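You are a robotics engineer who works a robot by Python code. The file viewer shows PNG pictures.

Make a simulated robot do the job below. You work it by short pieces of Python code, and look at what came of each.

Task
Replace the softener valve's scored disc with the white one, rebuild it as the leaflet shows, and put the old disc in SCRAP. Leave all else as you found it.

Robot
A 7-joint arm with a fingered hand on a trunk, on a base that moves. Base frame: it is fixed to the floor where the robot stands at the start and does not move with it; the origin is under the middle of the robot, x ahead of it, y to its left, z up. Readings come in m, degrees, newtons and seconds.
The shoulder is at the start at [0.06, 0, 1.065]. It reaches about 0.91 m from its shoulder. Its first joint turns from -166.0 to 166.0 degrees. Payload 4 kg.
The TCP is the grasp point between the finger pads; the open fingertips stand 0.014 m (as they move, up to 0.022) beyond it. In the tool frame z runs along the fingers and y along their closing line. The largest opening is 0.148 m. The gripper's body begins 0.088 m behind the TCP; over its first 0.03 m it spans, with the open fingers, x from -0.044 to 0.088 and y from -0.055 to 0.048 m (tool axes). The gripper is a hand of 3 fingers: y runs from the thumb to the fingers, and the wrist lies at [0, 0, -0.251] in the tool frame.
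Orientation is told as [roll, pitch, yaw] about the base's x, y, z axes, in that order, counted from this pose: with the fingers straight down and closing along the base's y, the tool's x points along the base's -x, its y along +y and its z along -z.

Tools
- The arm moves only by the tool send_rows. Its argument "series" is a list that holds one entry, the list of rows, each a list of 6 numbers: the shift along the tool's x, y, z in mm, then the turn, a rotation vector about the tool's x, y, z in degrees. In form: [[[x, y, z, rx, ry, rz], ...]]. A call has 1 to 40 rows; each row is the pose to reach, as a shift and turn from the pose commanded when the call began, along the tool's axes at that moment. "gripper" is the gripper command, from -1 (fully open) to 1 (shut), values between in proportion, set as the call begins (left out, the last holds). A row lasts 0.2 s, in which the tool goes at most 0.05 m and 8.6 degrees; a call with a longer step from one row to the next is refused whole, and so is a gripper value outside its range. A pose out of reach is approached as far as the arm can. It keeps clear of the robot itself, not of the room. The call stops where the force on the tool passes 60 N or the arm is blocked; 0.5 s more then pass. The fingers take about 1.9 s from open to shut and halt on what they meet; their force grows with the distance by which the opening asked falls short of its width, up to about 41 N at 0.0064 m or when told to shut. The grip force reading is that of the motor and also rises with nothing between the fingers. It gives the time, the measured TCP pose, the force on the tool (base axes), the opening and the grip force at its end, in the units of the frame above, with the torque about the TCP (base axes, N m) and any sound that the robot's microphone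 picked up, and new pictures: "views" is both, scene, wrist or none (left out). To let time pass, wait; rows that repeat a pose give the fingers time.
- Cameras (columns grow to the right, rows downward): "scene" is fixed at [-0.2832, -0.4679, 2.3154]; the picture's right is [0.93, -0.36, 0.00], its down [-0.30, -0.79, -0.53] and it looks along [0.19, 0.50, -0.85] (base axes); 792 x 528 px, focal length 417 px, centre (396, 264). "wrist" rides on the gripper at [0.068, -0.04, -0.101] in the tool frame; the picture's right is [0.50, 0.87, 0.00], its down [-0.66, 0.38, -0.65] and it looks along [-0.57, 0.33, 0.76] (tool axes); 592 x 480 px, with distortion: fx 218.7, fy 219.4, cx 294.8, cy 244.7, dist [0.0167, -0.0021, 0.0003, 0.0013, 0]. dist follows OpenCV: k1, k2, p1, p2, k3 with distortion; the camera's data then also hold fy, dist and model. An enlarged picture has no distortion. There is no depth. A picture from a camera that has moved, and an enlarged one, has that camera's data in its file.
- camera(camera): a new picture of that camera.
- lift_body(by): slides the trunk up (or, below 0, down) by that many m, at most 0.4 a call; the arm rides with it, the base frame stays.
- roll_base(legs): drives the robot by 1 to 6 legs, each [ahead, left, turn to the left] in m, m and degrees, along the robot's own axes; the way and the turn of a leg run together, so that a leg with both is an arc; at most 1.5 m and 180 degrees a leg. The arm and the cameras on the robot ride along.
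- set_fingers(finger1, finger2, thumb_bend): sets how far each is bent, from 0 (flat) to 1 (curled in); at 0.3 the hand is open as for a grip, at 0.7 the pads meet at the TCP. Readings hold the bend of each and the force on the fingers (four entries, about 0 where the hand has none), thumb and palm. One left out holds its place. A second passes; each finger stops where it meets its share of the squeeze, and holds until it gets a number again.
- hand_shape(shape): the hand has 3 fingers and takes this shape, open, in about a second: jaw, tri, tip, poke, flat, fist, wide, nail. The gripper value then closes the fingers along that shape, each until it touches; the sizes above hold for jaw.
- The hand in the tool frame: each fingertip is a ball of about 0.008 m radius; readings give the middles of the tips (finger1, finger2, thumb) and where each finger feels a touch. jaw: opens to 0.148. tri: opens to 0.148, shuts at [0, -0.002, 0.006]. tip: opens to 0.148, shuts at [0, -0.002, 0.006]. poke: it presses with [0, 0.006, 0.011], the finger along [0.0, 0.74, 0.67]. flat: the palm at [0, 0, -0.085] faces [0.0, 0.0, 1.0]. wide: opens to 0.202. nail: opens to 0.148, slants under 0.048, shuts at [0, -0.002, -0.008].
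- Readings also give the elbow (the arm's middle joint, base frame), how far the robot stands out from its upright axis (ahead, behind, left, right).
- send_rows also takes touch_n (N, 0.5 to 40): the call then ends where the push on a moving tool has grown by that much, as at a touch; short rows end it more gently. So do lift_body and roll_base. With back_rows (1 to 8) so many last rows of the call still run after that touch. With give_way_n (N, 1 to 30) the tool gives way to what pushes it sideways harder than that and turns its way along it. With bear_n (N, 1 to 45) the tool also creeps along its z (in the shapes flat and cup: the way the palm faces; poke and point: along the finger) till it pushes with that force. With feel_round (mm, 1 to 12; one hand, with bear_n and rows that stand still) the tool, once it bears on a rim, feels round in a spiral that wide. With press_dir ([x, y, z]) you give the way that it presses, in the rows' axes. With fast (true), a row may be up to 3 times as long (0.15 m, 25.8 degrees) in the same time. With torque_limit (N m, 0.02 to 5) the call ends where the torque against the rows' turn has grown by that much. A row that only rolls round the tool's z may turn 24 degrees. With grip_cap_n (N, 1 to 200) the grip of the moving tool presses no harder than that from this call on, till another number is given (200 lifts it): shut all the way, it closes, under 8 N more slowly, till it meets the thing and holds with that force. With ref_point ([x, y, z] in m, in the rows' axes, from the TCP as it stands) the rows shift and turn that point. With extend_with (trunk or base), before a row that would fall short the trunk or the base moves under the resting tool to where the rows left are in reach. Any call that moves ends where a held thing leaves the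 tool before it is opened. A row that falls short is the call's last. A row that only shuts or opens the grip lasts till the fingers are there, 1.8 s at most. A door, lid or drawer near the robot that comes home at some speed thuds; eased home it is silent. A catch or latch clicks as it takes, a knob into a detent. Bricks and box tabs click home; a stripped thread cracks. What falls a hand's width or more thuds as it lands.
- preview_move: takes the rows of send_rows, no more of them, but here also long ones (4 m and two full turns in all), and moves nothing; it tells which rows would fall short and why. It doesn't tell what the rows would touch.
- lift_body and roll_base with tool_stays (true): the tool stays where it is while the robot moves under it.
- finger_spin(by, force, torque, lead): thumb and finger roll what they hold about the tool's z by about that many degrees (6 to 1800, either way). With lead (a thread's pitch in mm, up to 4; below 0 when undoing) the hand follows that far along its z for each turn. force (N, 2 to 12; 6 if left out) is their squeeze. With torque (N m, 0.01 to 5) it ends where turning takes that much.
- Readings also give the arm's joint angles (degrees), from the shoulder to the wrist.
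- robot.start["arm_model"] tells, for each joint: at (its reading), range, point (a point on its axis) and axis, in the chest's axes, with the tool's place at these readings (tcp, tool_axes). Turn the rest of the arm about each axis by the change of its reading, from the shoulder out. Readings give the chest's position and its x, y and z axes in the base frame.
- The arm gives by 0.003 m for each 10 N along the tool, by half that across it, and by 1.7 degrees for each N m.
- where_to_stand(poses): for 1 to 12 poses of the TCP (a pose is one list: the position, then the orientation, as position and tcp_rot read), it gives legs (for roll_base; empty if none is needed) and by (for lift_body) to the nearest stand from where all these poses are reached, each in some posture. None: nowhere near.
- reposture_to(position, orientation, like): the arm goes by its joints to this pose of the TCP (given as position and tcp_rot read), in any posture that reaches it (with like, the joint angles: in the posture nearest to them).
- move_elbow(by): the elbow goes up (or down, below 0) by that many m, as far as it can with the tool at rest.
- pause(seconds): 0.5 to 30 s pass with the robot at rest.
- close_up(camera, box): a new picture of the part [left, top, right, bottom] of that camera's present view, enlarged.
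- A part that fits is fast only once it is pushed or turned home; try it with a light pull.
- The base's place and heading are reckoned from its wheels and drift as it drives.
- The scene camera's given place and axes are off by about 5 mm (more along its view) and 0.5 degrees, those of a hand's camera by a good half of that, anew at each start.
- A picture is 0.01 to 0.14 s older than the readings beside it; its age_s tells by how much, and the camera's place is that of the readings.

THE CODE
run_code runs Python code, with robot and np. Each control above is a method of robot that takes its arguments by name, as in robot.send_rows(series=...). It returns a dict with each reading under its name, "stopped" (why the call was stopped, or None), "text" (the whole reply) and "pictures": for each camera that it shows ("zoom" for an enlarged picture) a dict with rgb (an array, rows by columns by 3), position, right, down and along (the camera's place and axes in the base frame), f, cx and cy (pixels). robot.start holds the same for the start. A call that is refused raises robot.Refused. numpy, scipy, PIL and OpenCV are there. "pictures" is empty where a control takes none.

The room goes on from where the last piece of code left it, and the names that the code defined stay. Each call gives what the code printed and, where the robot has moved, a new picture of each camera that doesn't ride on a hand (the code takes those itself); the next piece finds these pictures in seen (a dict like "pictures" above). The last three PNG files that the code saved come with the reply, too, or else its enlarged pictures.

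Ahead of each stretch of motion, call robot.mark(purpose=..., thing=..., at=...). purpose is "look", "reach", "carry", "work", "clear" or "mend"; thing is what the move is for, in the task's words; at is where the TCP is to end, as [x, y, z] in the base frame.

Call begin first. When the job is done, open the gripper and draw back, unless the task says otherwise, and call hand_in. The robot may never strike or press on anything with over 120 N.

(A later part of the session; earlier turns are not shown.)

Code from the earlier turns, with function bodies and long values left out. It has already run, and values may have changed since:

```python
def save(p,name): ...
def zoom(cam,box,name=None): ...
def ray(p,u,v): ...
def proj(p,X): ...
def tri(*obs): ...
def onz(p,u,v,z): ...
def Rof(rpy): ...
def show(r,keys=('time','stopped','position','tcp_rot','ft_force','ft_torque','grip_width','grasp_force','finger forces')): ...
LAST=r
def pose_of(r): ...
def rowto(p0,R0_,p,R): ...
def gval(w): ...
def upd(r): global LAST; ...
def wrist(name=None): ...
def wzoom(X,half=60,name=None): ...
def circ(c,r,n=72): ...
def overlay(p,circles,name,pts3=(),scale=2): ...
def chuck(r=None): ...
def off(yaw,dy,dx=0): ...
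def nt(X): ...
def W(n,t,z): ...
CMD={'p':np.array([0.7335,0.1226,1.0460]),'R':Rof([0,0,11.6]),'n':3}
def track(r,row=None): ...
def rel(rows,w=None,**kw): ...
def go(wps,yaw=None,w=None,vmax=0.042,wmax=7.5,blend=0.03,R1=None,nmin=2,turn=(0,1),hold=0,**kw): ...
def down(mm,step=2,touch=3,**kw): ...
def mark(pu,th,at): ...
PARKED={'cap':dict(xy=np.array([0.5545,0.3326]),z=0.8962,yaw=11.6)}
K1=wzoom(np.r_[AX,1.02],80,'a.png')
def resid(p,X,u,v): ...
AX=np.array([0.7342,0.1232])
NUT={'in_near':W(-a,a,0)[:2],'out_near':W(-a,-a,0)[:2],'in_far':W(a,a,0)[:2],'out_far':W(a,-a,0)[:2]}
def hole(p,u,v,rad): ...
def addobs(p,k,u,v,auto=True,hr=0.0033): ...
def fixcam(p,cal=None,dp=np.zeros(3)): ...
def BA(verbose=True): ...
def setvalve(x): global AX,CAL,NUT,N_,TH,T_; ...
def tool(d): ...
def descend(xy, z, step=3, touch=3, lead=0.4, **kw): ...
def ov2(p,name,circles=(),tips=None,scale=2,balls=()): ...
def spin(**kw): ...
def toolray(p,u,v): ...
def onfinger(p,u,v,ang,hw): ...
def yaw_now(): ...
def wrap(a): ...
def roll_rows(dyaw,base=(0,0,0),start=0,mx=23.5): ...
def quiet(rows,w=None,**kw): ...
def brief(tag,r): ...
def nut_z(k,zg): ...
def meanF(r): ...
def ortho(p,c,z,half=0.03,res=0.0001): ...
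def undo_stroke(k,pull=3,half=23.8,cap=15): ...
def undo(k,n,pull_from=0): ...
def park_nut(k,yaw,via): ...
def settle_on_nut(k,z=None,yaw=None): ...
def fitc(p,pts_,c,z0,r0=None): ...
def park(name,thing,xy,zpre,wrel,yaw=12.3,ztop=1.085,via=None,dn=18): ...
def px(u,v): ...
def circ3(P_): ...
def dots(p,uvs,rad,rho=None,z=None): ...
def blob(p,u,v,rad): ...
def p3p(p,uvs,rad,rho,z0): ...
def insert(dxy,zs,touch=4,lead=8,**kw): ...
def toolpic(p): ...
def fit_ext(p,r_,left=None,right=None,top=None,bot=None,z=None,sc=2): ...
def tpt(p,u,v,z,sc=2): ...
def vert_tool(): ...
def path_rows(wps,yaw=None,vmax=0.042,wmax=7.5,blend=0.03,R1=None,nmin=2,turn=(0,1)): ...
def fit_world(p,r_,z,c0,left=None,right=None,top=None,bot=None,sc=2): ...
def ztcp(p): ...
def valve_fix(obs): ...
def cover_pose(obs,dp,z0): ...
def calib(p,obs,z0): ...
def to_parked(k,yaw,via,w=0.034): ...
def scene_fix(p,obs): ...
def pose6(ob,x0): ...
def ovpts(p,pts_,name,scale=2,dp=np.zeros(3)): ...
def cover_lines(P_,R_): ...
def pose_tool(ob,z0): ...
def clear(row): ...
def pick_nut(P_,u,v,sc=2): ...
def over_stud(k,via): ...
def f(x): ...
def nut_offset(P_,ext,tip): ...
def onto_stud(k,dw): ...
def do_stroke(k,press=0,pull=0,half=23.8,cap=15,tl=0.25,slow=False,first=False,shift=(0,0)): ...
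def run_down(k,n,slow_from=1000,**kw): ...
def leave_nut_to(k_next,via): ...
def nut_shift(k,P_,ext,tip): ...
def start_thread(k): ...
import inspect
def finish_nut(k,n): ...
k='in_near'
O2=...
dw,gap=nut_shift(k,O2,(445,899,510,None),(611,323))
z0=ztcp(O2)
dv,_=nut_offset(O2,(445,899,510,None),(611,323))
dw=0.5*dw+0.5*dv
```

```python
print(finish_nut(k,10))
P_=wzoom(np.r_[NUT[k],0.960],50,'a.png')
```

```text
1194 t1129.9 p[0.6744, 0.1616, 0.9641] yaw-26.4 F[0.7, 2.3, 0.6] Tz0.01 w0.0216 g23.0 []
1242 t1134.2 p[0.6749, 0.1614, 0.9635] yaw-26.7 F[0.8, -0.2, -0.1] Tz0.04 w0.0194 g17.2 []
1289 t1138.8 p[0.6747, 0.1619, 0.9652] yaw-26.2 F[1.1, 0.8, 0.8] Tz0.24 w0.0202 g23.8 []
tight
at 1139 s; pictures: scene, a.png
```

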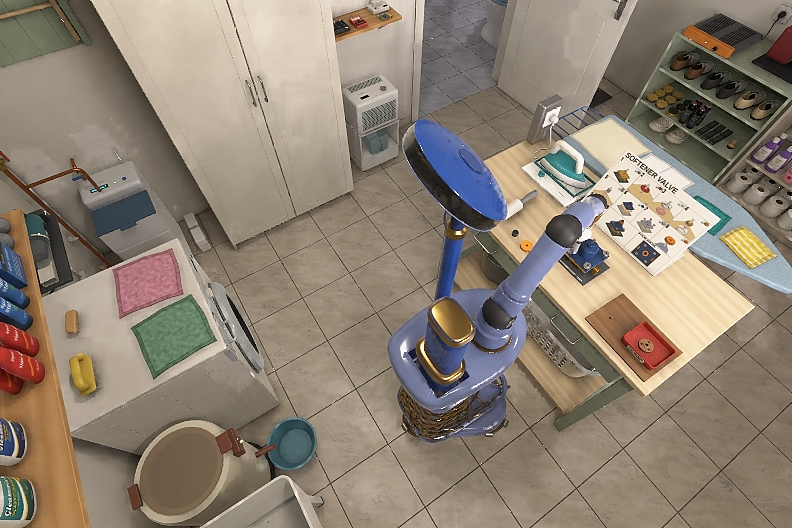

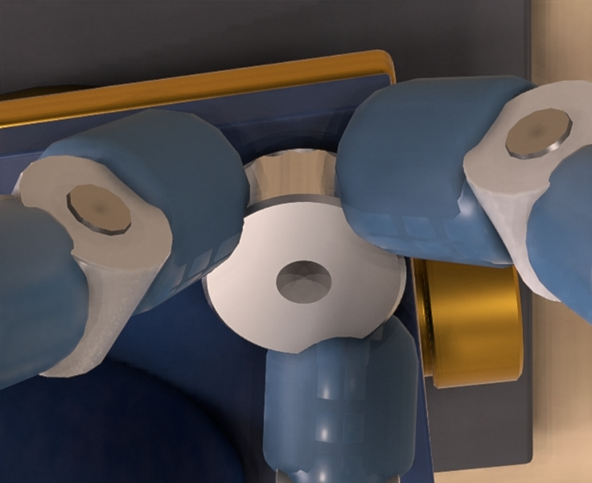

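```python
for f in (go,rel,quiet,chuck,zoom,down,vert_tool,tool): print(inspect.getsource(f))
print(PARKED)
zoom('scene',[600,175,730,280],'a.png'); zoom('scene',[500,215,560,265],'b.png')
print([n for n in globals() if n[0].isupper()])
```

```text
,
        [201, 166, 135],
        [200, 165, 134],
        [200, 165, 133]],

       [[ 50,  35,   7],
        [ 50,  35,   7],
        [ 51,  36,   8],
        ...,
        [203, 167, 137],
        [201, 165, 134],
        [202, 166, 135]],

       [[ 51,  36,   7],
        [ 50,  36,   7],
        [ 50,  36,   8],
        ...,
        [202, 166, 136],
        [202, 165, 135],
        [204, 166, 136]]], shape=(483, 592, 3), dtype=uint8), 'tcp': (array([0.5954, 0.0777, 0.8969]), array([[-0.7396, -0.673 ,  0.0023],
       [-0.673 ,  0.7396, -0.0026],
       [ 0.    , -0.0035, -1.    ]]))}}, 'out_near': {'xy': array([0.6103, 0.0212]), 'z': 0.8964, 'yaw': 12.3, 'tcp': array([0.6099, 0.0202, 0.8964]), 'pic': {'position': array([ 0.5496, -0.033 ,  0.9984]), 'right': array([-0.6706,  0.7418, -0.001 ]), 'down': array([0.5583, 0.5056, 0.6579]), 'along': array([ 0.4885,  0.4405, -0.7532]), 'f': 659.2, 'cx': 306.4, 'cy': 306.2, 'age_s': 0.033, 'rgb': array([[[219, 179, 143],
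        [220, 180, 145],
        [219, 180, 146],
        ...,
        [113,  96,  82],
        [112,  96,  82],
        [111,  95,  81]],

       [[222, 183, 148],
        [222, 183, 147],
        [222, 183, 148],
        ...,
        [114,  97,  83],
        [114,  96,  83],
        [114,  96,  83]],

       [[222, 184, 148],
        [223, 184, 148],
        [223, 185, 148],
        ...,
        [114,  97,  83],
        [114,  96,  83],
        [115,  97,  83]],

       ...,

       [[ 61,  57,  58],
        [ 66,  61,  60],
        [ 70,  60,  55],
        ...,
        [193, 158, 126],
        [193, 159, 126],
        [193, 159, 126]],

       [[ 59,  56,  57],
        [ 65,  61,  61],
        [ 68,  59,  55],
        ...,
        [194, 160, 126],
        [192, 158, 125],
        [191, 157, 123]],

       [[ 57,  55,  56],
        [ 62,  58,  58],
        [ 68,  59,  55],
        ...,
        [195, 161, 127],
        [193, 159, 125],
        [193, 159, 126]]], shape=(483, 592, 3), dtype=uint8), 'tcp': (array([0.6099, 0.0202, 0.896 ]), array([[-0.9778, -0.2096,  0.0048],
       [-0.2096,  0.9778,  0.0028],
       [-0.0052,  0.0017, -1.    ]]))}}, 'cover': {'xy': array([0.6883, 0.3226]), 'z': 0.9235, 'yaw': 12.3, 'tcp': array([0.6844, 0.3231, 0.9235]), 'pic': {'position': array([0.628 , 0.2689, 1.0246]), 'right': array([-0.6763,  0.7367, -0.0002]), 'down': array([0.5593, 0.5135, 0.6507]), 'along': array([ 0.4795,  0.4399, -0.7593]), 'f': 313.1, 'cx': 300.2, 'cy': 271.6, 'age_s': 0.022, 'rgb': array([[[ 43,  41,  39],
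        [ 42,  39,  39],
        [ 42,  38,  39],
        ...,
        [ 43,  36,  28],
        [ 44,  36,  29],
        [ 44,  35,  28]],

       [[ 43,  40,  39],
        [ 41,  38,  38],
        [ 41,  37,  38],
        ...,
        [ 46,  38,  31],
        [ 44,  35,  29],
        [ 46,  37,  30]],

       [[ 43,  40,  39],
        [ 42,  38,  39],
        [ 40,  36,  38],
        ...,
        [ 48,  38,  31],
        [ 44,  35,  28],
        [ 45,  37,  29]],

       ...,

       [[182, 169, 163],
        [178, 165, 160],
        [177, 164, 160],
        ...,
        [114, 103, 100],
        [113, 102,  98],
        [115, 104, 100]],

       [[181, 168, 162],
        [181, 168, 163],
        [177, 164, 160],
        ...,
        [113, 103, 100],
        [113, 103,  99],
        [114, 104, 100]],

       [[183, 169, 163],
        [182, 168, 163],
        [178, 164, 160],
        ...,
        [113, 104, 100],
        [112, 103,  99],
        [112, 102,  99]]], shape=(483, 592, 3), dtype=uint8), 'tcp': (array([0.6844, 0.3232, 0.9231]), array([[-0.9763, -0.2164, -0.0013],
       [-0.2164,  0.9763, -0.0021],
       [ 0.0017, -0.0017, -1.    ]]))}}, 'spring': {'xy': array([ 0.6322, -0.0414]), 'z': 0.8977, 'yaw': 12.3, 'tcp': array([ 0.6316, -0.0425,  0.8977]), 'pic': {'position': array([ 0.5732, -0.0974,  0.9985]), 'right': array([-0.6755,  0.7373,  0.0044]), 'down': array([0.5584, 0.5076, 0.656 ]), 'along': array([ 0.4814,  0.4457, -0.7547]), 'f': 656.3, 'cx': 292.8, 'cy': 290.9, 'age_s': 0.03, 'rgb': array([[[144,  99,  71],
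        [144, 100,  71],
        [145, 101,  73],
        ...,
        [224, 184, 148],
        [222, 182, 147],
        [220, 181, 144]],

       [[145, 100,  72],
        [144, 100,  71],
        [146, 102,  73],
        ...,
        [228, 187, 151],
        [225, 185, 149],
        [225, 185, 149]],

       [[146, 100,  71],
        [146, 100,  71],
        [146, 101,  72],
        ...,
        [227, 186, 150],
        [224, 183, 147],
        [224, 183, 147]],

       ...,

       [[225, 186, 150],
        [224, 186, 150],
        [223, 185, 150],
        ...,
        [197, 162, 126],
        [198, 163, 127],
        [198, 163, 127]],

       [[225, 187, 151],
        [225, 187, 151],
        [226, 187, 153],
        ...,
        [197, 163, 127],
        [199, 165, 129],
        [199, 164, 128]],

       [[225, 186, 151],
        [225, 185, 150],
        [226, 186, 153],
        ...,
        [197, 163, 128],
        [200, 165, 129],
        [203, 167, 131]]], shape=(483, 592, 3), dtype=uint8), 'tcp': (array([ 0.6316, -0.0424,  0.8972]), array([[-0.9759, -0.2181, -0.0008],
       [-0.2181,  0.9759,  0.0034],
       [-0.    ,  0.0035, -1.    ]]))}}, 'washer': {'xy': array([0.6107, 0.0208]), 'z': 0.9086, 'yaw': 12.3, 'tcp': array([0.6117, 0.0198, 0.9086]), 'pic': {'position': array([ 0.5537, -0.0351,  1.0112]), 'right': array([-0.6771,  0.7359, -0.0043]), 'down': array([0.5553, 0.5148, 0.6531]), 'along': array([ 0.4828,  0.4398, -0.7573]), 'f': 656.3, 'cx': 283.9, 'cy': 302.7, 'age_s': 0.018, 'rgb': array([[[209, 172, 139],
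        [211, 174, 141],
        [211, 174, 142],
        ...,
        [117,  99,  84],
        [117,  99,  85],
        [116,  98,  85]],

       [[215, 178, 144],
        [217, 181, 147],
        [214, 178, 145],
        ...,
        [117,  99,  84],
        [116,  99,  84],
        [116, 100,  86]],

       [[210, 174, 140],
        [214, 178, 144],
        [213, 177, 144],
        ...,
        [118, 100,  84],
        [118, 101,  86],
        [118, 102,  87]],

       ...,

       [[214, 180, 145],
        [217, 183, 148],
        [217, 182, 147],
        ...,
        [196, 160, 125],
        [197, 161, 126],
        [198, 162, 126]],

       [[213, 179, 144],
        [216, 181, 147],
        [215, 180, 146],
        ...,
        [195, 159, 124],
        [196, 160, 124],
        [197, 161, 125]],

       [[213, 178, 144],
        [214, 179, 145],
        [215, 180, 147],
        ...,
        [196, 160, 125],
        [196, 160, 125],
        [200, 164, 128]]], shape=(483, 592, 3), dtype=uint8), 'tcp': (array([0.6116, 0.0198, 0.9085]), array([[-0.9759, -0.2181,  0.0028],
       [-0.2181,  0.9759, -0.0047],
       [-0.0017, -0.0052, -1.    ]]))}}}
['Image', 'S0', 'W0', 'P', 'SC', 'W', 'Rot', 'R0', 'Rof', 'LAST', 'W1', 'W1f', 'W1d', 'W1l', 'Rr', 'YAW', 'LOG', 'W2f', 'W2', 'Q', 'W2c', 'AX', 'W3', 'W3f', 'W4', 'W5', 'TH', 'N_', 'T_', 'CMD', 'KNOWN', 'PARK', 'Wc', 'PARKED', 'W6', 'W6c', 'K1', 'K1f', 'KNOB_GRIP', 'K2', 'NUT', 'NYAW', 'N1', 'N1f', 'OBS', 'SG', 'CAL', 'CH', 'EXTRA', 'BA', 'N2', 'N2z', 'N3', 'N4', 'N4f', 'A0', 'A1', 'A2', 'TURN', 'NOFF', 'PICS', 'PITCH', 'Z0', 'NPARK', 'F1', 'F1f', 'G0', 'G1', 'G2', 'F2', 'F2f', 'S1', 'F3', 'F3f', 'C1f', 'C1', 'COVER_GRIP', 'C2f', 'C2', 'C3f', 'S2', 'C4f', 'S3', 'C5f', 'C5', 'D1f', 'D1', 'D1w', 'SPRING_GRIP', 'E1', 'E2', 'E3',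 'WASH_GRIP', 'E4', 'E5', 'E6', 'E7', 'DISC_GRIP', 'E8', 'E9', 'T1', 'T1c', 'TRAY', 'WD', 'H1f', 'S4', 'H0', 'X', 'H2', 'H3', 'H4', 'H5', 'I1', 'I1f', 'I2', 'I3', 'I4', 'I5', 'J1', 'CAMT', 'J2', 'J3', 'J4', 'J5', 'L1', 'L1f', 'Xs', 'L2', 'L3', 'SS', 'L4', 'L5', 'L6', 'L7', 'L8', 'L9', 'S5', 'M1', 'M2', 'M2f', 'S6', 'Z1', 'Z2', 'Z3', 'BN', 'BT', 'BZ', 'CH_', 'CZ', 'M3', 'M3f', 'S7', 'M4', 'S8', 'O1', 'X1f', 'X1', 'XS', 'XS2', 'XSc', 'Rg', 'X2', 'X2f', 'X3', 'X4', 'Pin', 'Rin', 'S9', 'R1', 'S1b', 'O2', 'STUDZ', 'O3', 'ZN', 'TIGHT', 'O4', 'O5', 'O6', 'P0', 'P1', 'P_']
at 1139 s; pictures: a.png, b.png
```

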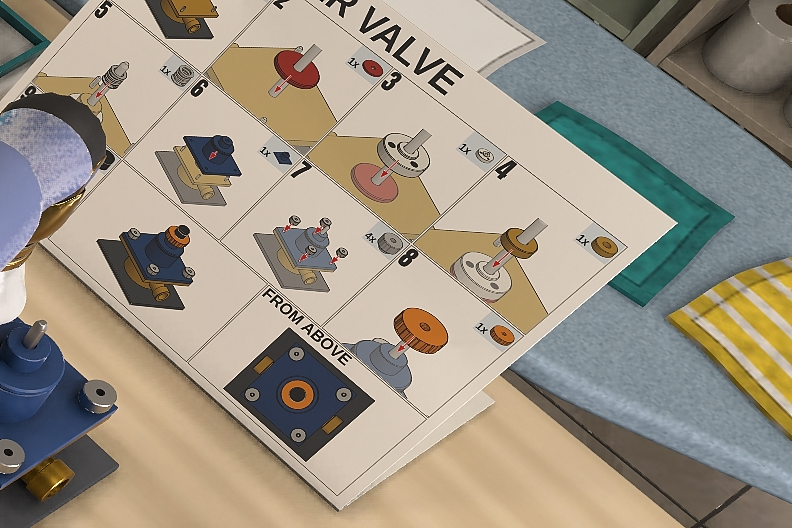

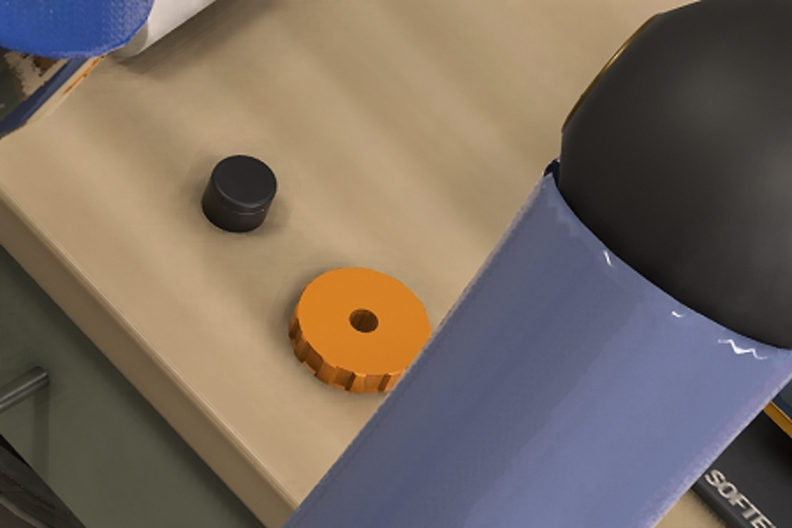

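```python
p=CMD['p'].copy(); xy=PARKED['knob']['xy']
mark('clear','cover nut',p+[-0.015,0.012,0.04])
rows=[[0]*6]+path_rows([[p[0],p[1],0.995],[p[0]-0.02,p[1]+0.016,1.008]],None,0.03,7.5,0.012,None,2,(0,1))
rel(rows,w=0.033)
mark('reach','orange knob',np.r_[xy,0.897])
go([np.r_[xy,0.985],np.r_[xy,0.925]],yaw=11.6,w=0.064,blend=0.04,vmax=0.034,wmax=8.4,turn=(0,0.85))
K3=wzoom(np.r_[xy,0.895],95); ov2(K3,'a.png',[(*xy,0.897,0.0255),(*xy,0.897,0.0055)])
```

```text
time: 1140.7 | stopped: None | position: [0.6556, 0.1764, 1.0082] | tcp_rot: [0.0, 0.0, -26.7] | ft_force: [-0.5, 0.0, -0.3] | ft_torque: [-0.02, 0.01, -0.02] | grip_width: 0.0333 | grasp_force: 0.1 | finger forces: [0.0, 0.0, 0.0, 0.0, 0.0, 0.1]
   innov mm [ 0.6 -1.6  0.2] cmd [0.6552 0.1775 1.0081]
time: 1142.7 | stopped: None | position: [0.5691, 0.2607, 0.9251] | tcp_rot: [0.1, 0.0, 11.5] | ft_force: [-0.2, -1.0, 0.1] | ft_torque: [0.02, 0.02, -0.01] | grip_width: 0.0639 | grasp_force: 0.1 | finger forces: [0.0, 0.1, 0.0, 0.0, 0.0, 0.1]
   innov mm [-0.4  1.4  0.1] cmd [0.5694 0.2597 0.925 ]
at 1143 s; pictures: scene, a.png
```

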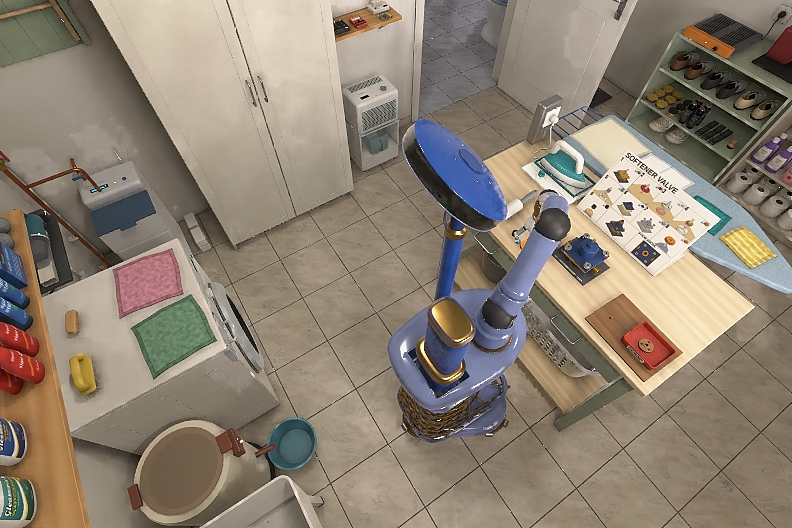

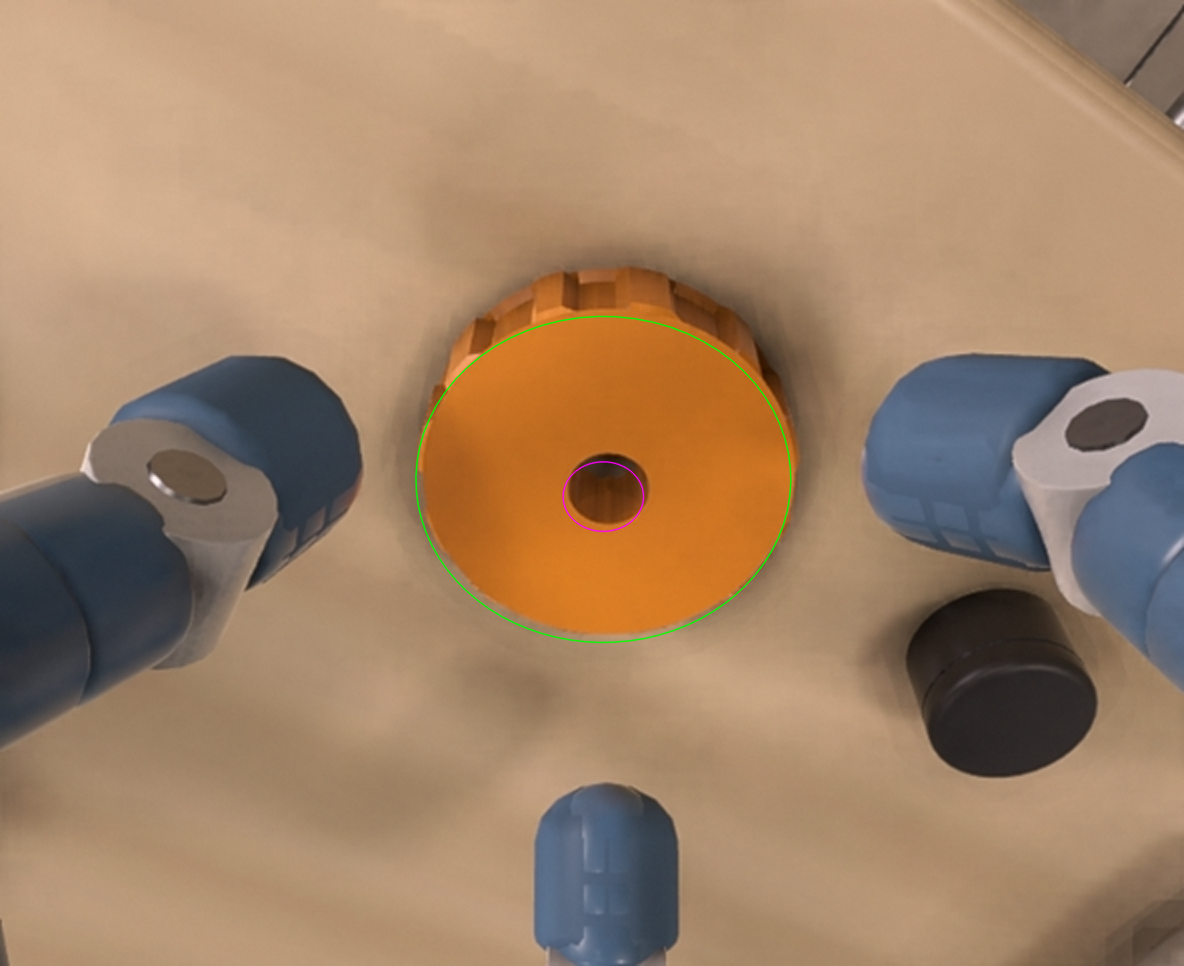

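```python
zt=ztcp(K3); kv=tpt(K3,607,488,zt-0.8965); print(kv*1000); chuck()
fit_ext(K3,0.0255,420,797,308,635)
dx,dy=kv[:2]*1000-[-0.3,0.2]; dz=(zt-0.8972)*1000
rel([[dx*s,dy*s,dz*f_,0,0,0] for s,f_ in ((0.5,0.2),(1,0.5),(1,0.78),(1,0.94),(1,1))])
rel([[0]*6]*3,gripper=1,grip_cap_n=15); chuck(); print(LAST.get('touch'))
if 0.044<LAST['grip_width']<0.056:
    mark('carry','orange knob',np.r_[AX,1.0255]); p=CMD['p'].copy()
    go([[p[0],p[1],1.0],[0.62,0.218,1.075],np.r_[AX,1.085],np.r_[AX,1.078]],blend=0.04,vmax=0.034,hold=1)
    chuck(); K4=wzoom(np.r_[AX,1.06],85); ov2(K4,'a.png',[(*AX,1.0374,0.004),(*AX,1.011,0.005)])
```

```text
[ 1.7499 -1.5595 28.9696]
chuck tool [-0.      0.0001  0.0057] dia 0.064 world [0.5691 0.2608 0.9194] tips [[0.0345, 0.0203, 0.006], [-0.0349, 0.0197, 0.005], [-0.0012, -0.0399, 0.0062]]
tool mm [ 1.1 -1.  29.9] res [ 0.7 -0.7 -0.8  0.9  0.   0. ]
time: 1144.0 | stopped: None | position: [0.5679, 0.2585, 0.8991] | tcp_rot: [0.1, -0.1, 11.5] | ft_force: [1.0, -0.6, -0.3] | ft_torque: [0.0, -0.01, -0.03] | grip_width: 0.0639 | grasp_force: 0.1 | finger forces: [0.0, 0.0, 0.0, 0.0, 0.1, 0.0]
   innov mm [0.2 0.9 2.3] cmd [0.5678 0.2579 0.8975]
time: 1145.5 | stopped: None | position: [0.5679, 0.2585, 0.899] | tcp_rot: [0.1, -0.1, 11.5] | ft_force: [-0.3, -0.7, -0.3] | ft_torque: [0.0, -0.01, 0.01] | grip_width: 0.0469 | grasp_force: 15.1 | finger forces: [12.7, 13.0, 0.0, 0.0, 13.2, 0.0]
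   >> mean force: [0.03, -0.03, 0.33]
   innov mm [0.1 0.6 1.5] cmd [0.5678 0.2581 0.8979]
chuck tool [-0.0009  0.0012  0.0049] dia 0.0441 world [0.5685 0.2599 0.8941] tips [[0.0258, 0.015, 0.0049], [-0.027, 0.0161, 0.0055], [0.0007, -0.0288, 0.0044]]
[[0.0221, 0.0117, 0.0045], [-0.0235, 0.0128, 0.0043], [-0.0009, -0.024, 0.006]]
time: 1149.3 | stopped: None | position: [0.7344, 0.1242, 1.0793] | tcp_rot: [0.1, -0.1, 11.5] | ft_force: [0.2, 0.0, -0.3] | ft_torque: [0.02, -0.03, 0.03] | grip_width: 0.047 | grasp_force: 14.9 | finger forces: [12.5, 14.2, 0.1, 0.0, 13.8, 0.1]
   innov mm [0.3 0.5 1.3] cmd [0.7342 0.1238 1.0784]
chuck tool [-0.0009  0.0012  0.0049] dia 0.0441 world [0.735  0.1256 1.0744] tips [[0.0258, 0.015, 0.0049], [-0.027, 0.0161, 0.0055], [0.0007, -0.0288, 0.0044]]
at 1149 s; pictures: scene, a.png
```

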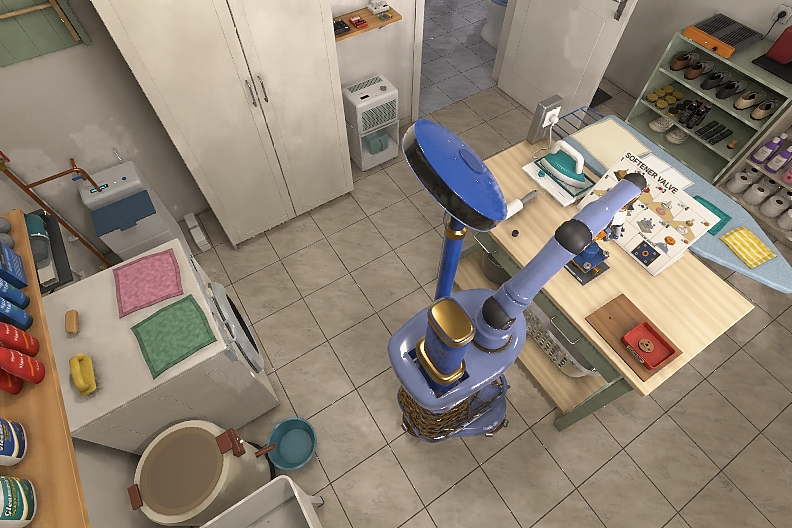

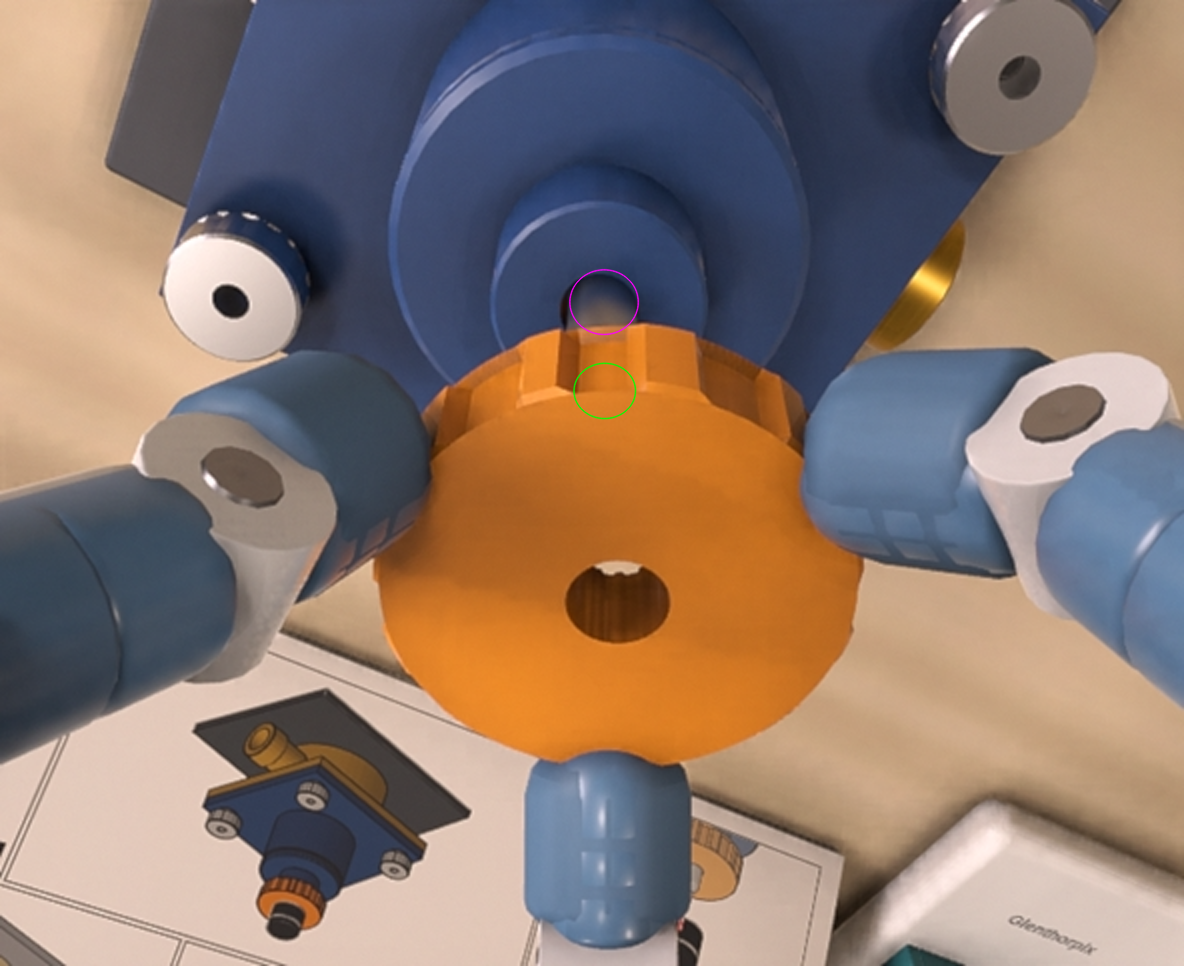

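```python
ko=fit_ext(K4,0.0255,375,863,390,768); kh=fit_ext(K4,0.0055,566,670,561,643,z=ko[2])
zt=ztcp(K4); sb=tpt(K4,604,304,zt-1.011); print('stem base',sb*1000)
nk=fit_ext(K4,0.0165,490,708,200,None,z=zt-1.011)
vt=vert_tool(); kb=kh+[0,0,0.014]; d=sb-vt*(sb[2]-kb[2])/vt[2]-kb; dw=CMD['R']@d; print('shift',dw*1000)
print('by place',(AX-(CMD['p']+CMD['R']@kh)[:2])*1000, zt)
```

```text
tool mm [-0.4  1.2  1.8] res [ 2.2 -2.2 -2.4  3.1  0.   0. ]
tool mm [-0.3  1.1  1.8] res [ 0.2 -0.2  0.2 -0.3  0.   0. ]
stem base [ 1.5138 -1.5612 68.3229]
tool mm [-0.1 -1.5 68.3] res [-4.1  4.1  0.5  0.   0. ]
shift [-1.238  -2.8837 -0.0055]
by place [-0.201  -1.2988] 1.0793229160335722
at 1149 s; pictures: none, as the robot has not moved
```

```python
z0=zt
r=insert([-0.0009,-0.0023],[5,10,15,20,24,27,30,33,37,41,45,48,50,51.5,53,54.5,56,57.5],touch=4,lead=18)
print('down',(z0-LAST['position'][2])*1000); chuck()
K5=wzoom(np.r_[AX,1.025],85); ov2(K5,'a.png',[(*AX,1.0374,0.004)])
```

```text
time: 1151.5 | stopped: stopped in row 9: the force on the tool changed by as much as was asked; the commanded pose now lies on the row's line, as far along as the tool got | position: [0.7338, 0.1217, 1.0483] | tcp_rot: [0.2, -0.1, 11.5] | ft_force: [1.8, 1.4, -0.8] | ft_torque: [0.01, -0.01, -0.02] | grip_width: 0.0467 | grasp_force: 14.8 | finger forces: [11.6, 15.1, 0.0, 0.0, 13.4, 0.0]
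   >> stopped in row 9: the force on the tool changed by as much as was asked; the commanded pose now lies on the row's line, as far along as the tool got
down 31.022916033572212
chuck tool [-0.0015 -0.0002  0.0051] dia 0.0451 world [0.7354 0.1218 1.0432] tips [[0.025, 0.0149, 0.0048], [-0.0281, 0.0149, 0.0054], [-0.0005, -0.0307, 0.0052]]
at 1152 s; pictures: scene, a.png
```

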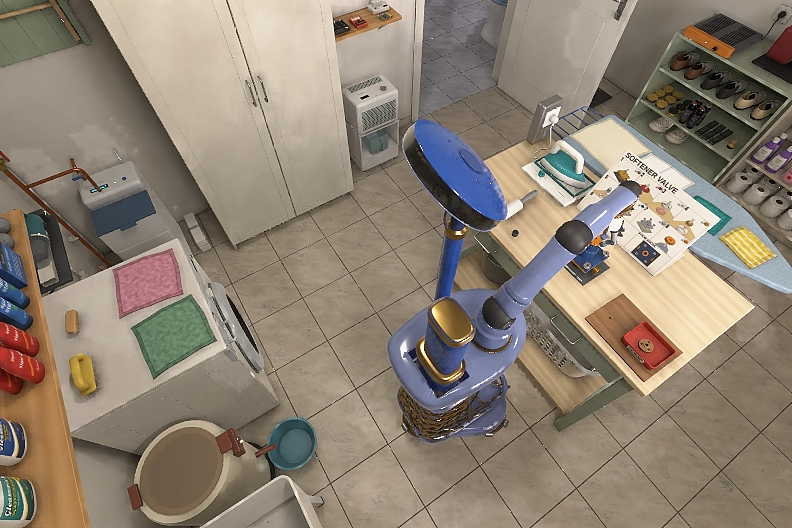

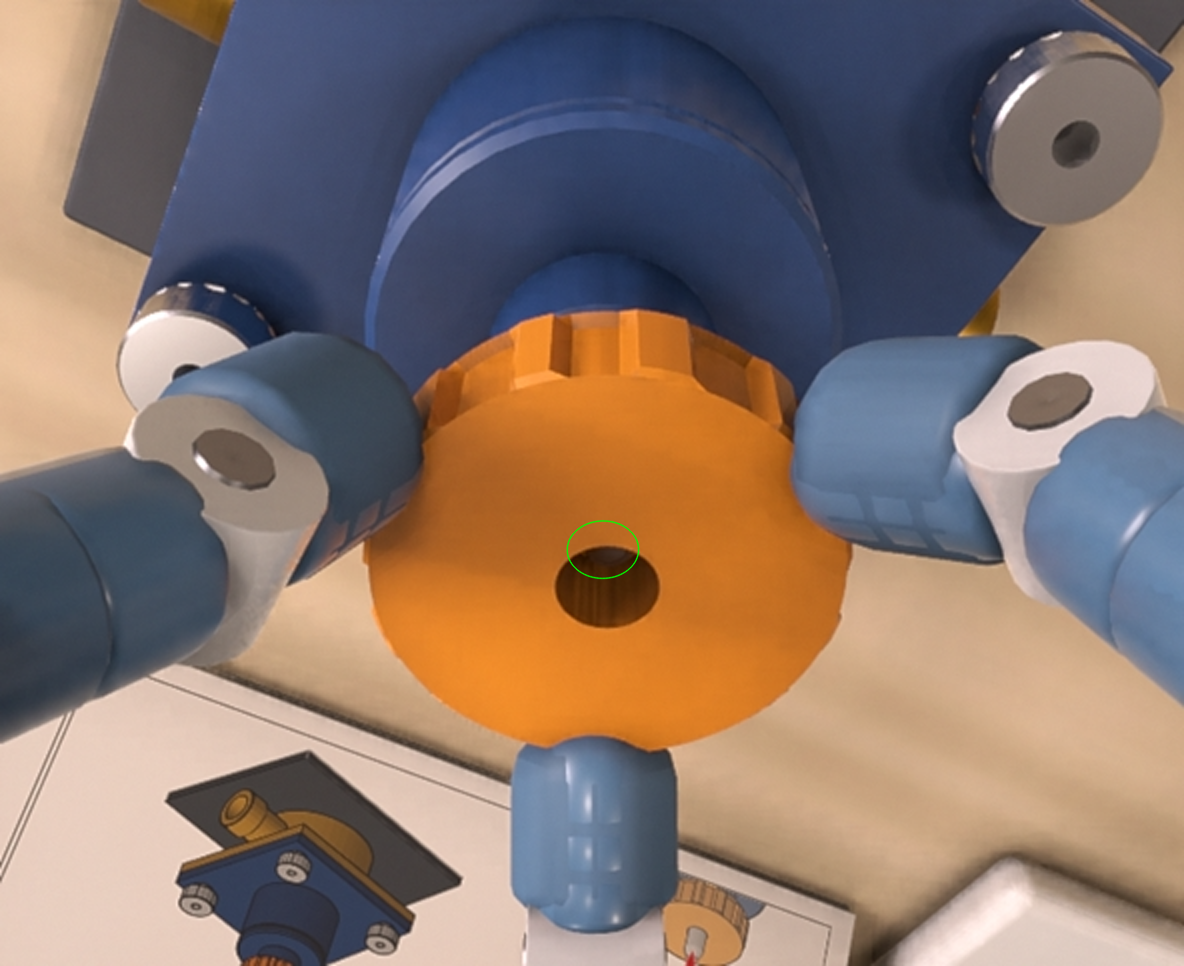

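```python
z1=LAST['position'][2]
r=insert([0.0009,0.0008],[1,3,6,10,14,17,19,20.5,22,23.5,25,26.5],touch=5,lead=3)
print('down',(z1-LAST['position'][2])*1000); chuck()
K5=wzoom(np.r_[AX,1.025],85); ov2(K5,'a.png',[(*AX,1.0374,0.004)])
```

```text
time: 1154.5 | stopped: stopped in row 12: the force on the tool changed by as much as was asked; the commanded pose now lies on the row's line, as far along as the tool got | position: [0.7343, 0.1218, 1.0254] | tcp_rot: [0.2, -0.1, 11.5] | ft_force: [0.3, 1.2, 1.7] | ft_torque: [-0.01, 0.03, 0.0] | grip_width: 0.0467 | grasp_force: 14.6 | finger forces: [12.4, 14.9, 0.0, 0.0, 14.3, 0.1]
   >> stopped in row 12: the force on the tool changed by as much as was asked; the commanded pose now lies on the row's line, as far along as the tool got
down 22.89999999999992
chuck tool [-0.0013  0.0012  0.0052] dia 0.0445 world [0.7353 0.1233 1.0202] tips [[0.0256, 0.0151, 0.0051], [-0.0274, 0.0165, 0.005], [0.0006, -0.029, 0.0056]]
at 1155 s; pictures: scene, a.png
```

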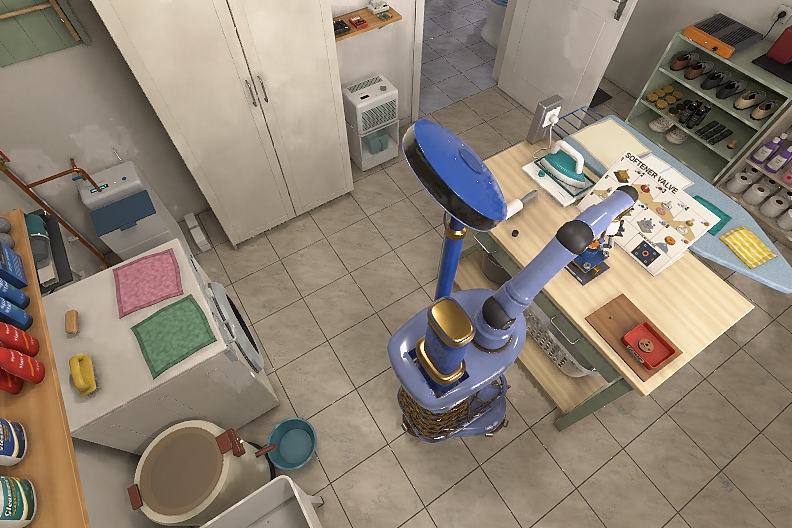

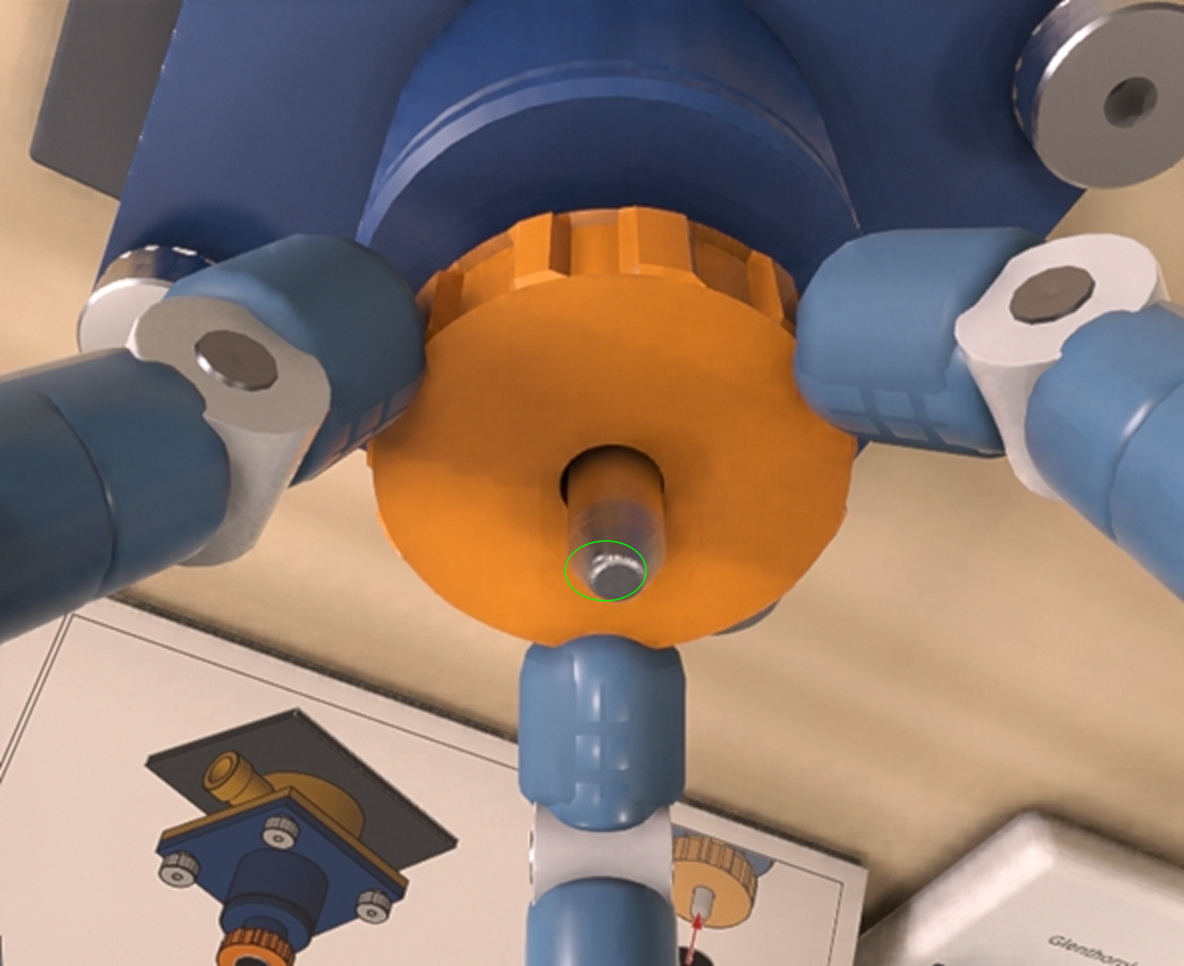

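```python
for n in ('K1','K2','W6','W6c'):
    q=globals()[n]
    print(n, type(q), q.get('tcp',[None])[0] if isinstance(q,dict) else None)
ov2(K1,'a.png',[(*AX,1.0374,0.003),(*AX,1.0245,0.0255)]); ov2(K5,'b.png',[(*AX,1.0374,0.003),(*AX,1.0245,0.0255)])
fit_ext(K5,0.0255,367,858,275,650); fit_ext(K5,0.0055,560,664,444,None,z=0.0012)
```

```text
K1 <class 'dict'> [0.7336 0.1217 1.0256]
K2 <class 'dict'> [0.7321 0.124  1.0599]
W6 <class 'dict'> [0.7334 0.1236 1.0616]
W6c <class 'dict'> [0.7334 0.1236 1.0616]
tool mm [-0.4  1.1  1.5] res [ 3.4 -3.4 -3.8  4.9  0.   0. ]
tool mm [-0.   0.8  1.2] res [-0.  0.  0.  0.  0.]
at 1155 s; pictures: a.png, b.png
```

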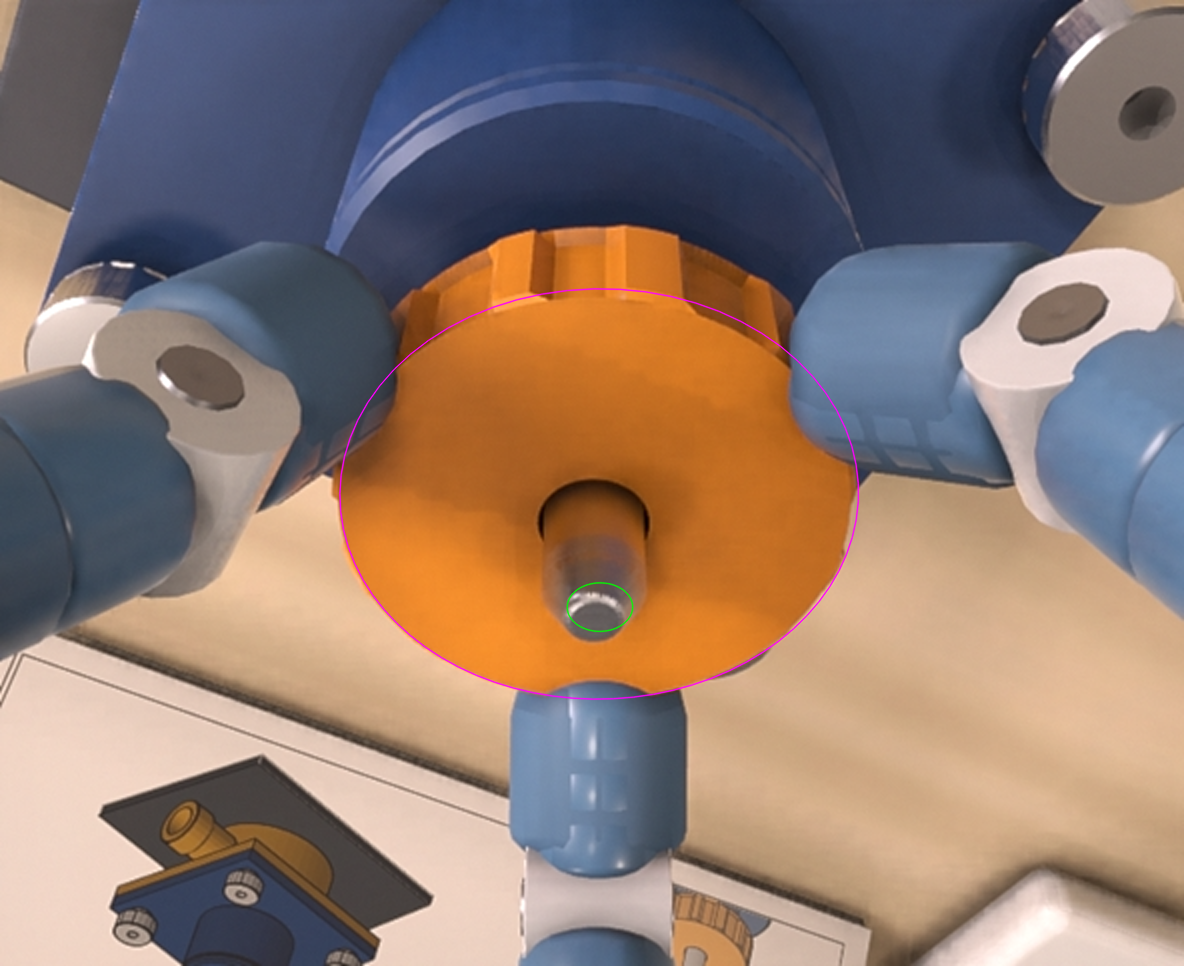

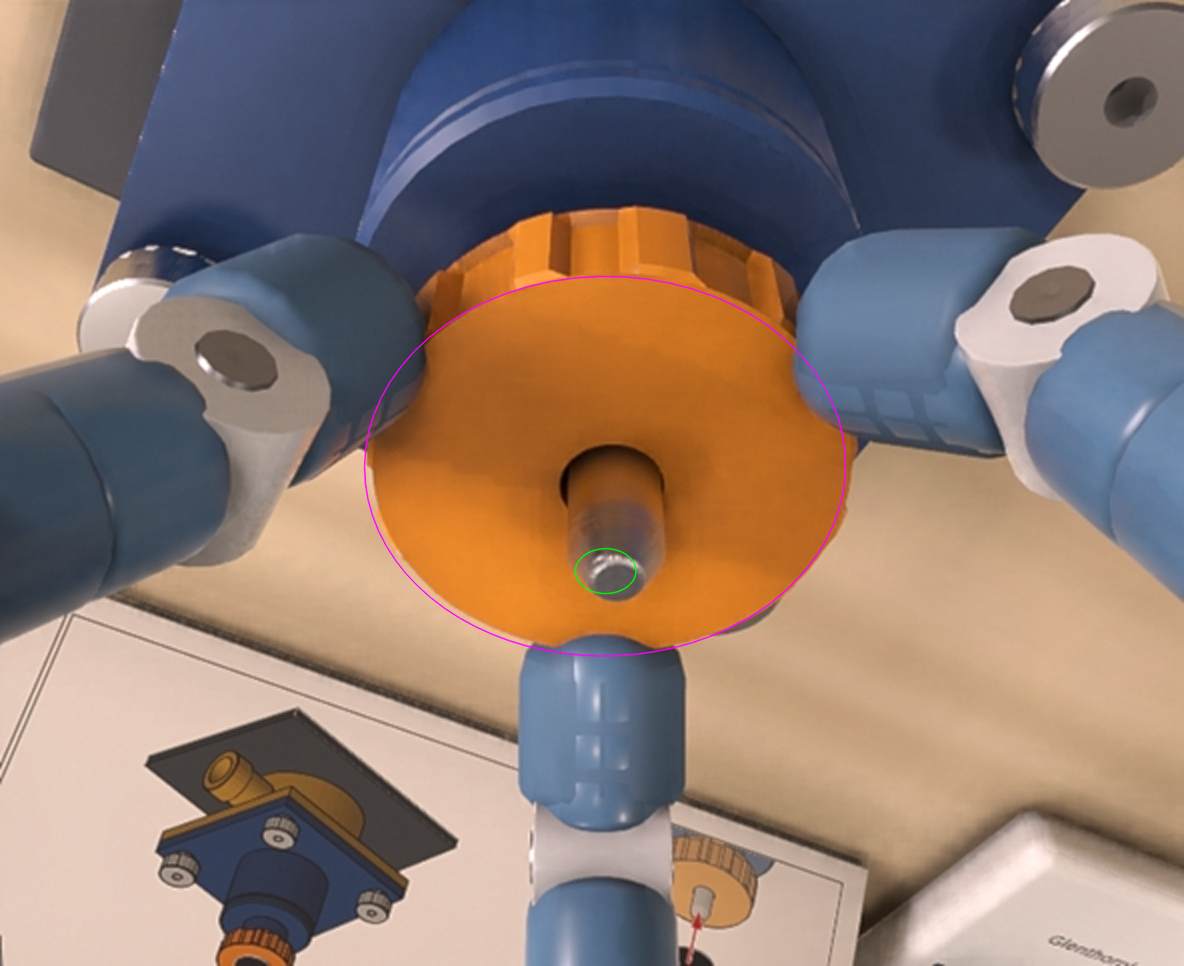

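```python
cv_=onz(fixcam(K3),(1011+0.5)/2-0.5,(718+0.5)/2-0.5,0.899); print('cap seen',cv_)
p=CMD['p'].copy(); xy=PARKED['cap']['xy']
mark('clear','orange knob',p+[-0.02,0.025,0.045])
rows=[[0]*6]+path_rows([[p[0],p[1],1.064],[p[0]-0.022,p[1]+0.026,1.068]],None,0.03,7.5,0.008,None,2,(0,1))
rel(rows,w=0.062)
mark('reach','black cap',np.r_[xy,0.897])
go([[0.64,0.233,1.06],np.r_[xy,0.99],np.r_[xy,0.926]],yaw=11.6,w=0.036,blend=0.04,vmax=0.038)
U1=wzoom(np.r_[xy,0.895],55); ov2(U1,'a.png',[(*xy,0.899,0.0125)])
```

```text
cap seen [0.556  0.3339 0.899 ]
time: 1156.8 | stopped: None | position: [0.7126, 0.1482, 1.0675] | tcp_rot: [0.1, -0.1, 11.5] | ft_force: [-0.8, 0.5, -0.1] | ft_torque: [0.0, 0.02, -0.02] | grip_width: 0.0625 | grasp_force: 0.2 | finger forces: [0.0, 0.1, 0.0, 0.0, 0.1, 0.0]
   innov mm [ 0.3  0.4 -0.5] cmd [0.7125 0.148  1.0677]
time: 1159.7 | stopped: None | position: [0.5536, 0.3341, 0.9286] | tcp_rot: [0.1, -0.1, 11.5] | ft_force: [-0.9, 0.2, -0.2] | ft_torque: [0.07, -0.02, -0.01] | grip_width: 0.0361 | grasp_force: 0.0 | finger forces: [0.0, 0.1, 0.1, 0.0, 0.0, 0.0]
   innov mm [-0.9  1.5  2.6] cmd [0.5542 0.3331 0.9269]
at 1160 s; pictures: scene, a.png
```

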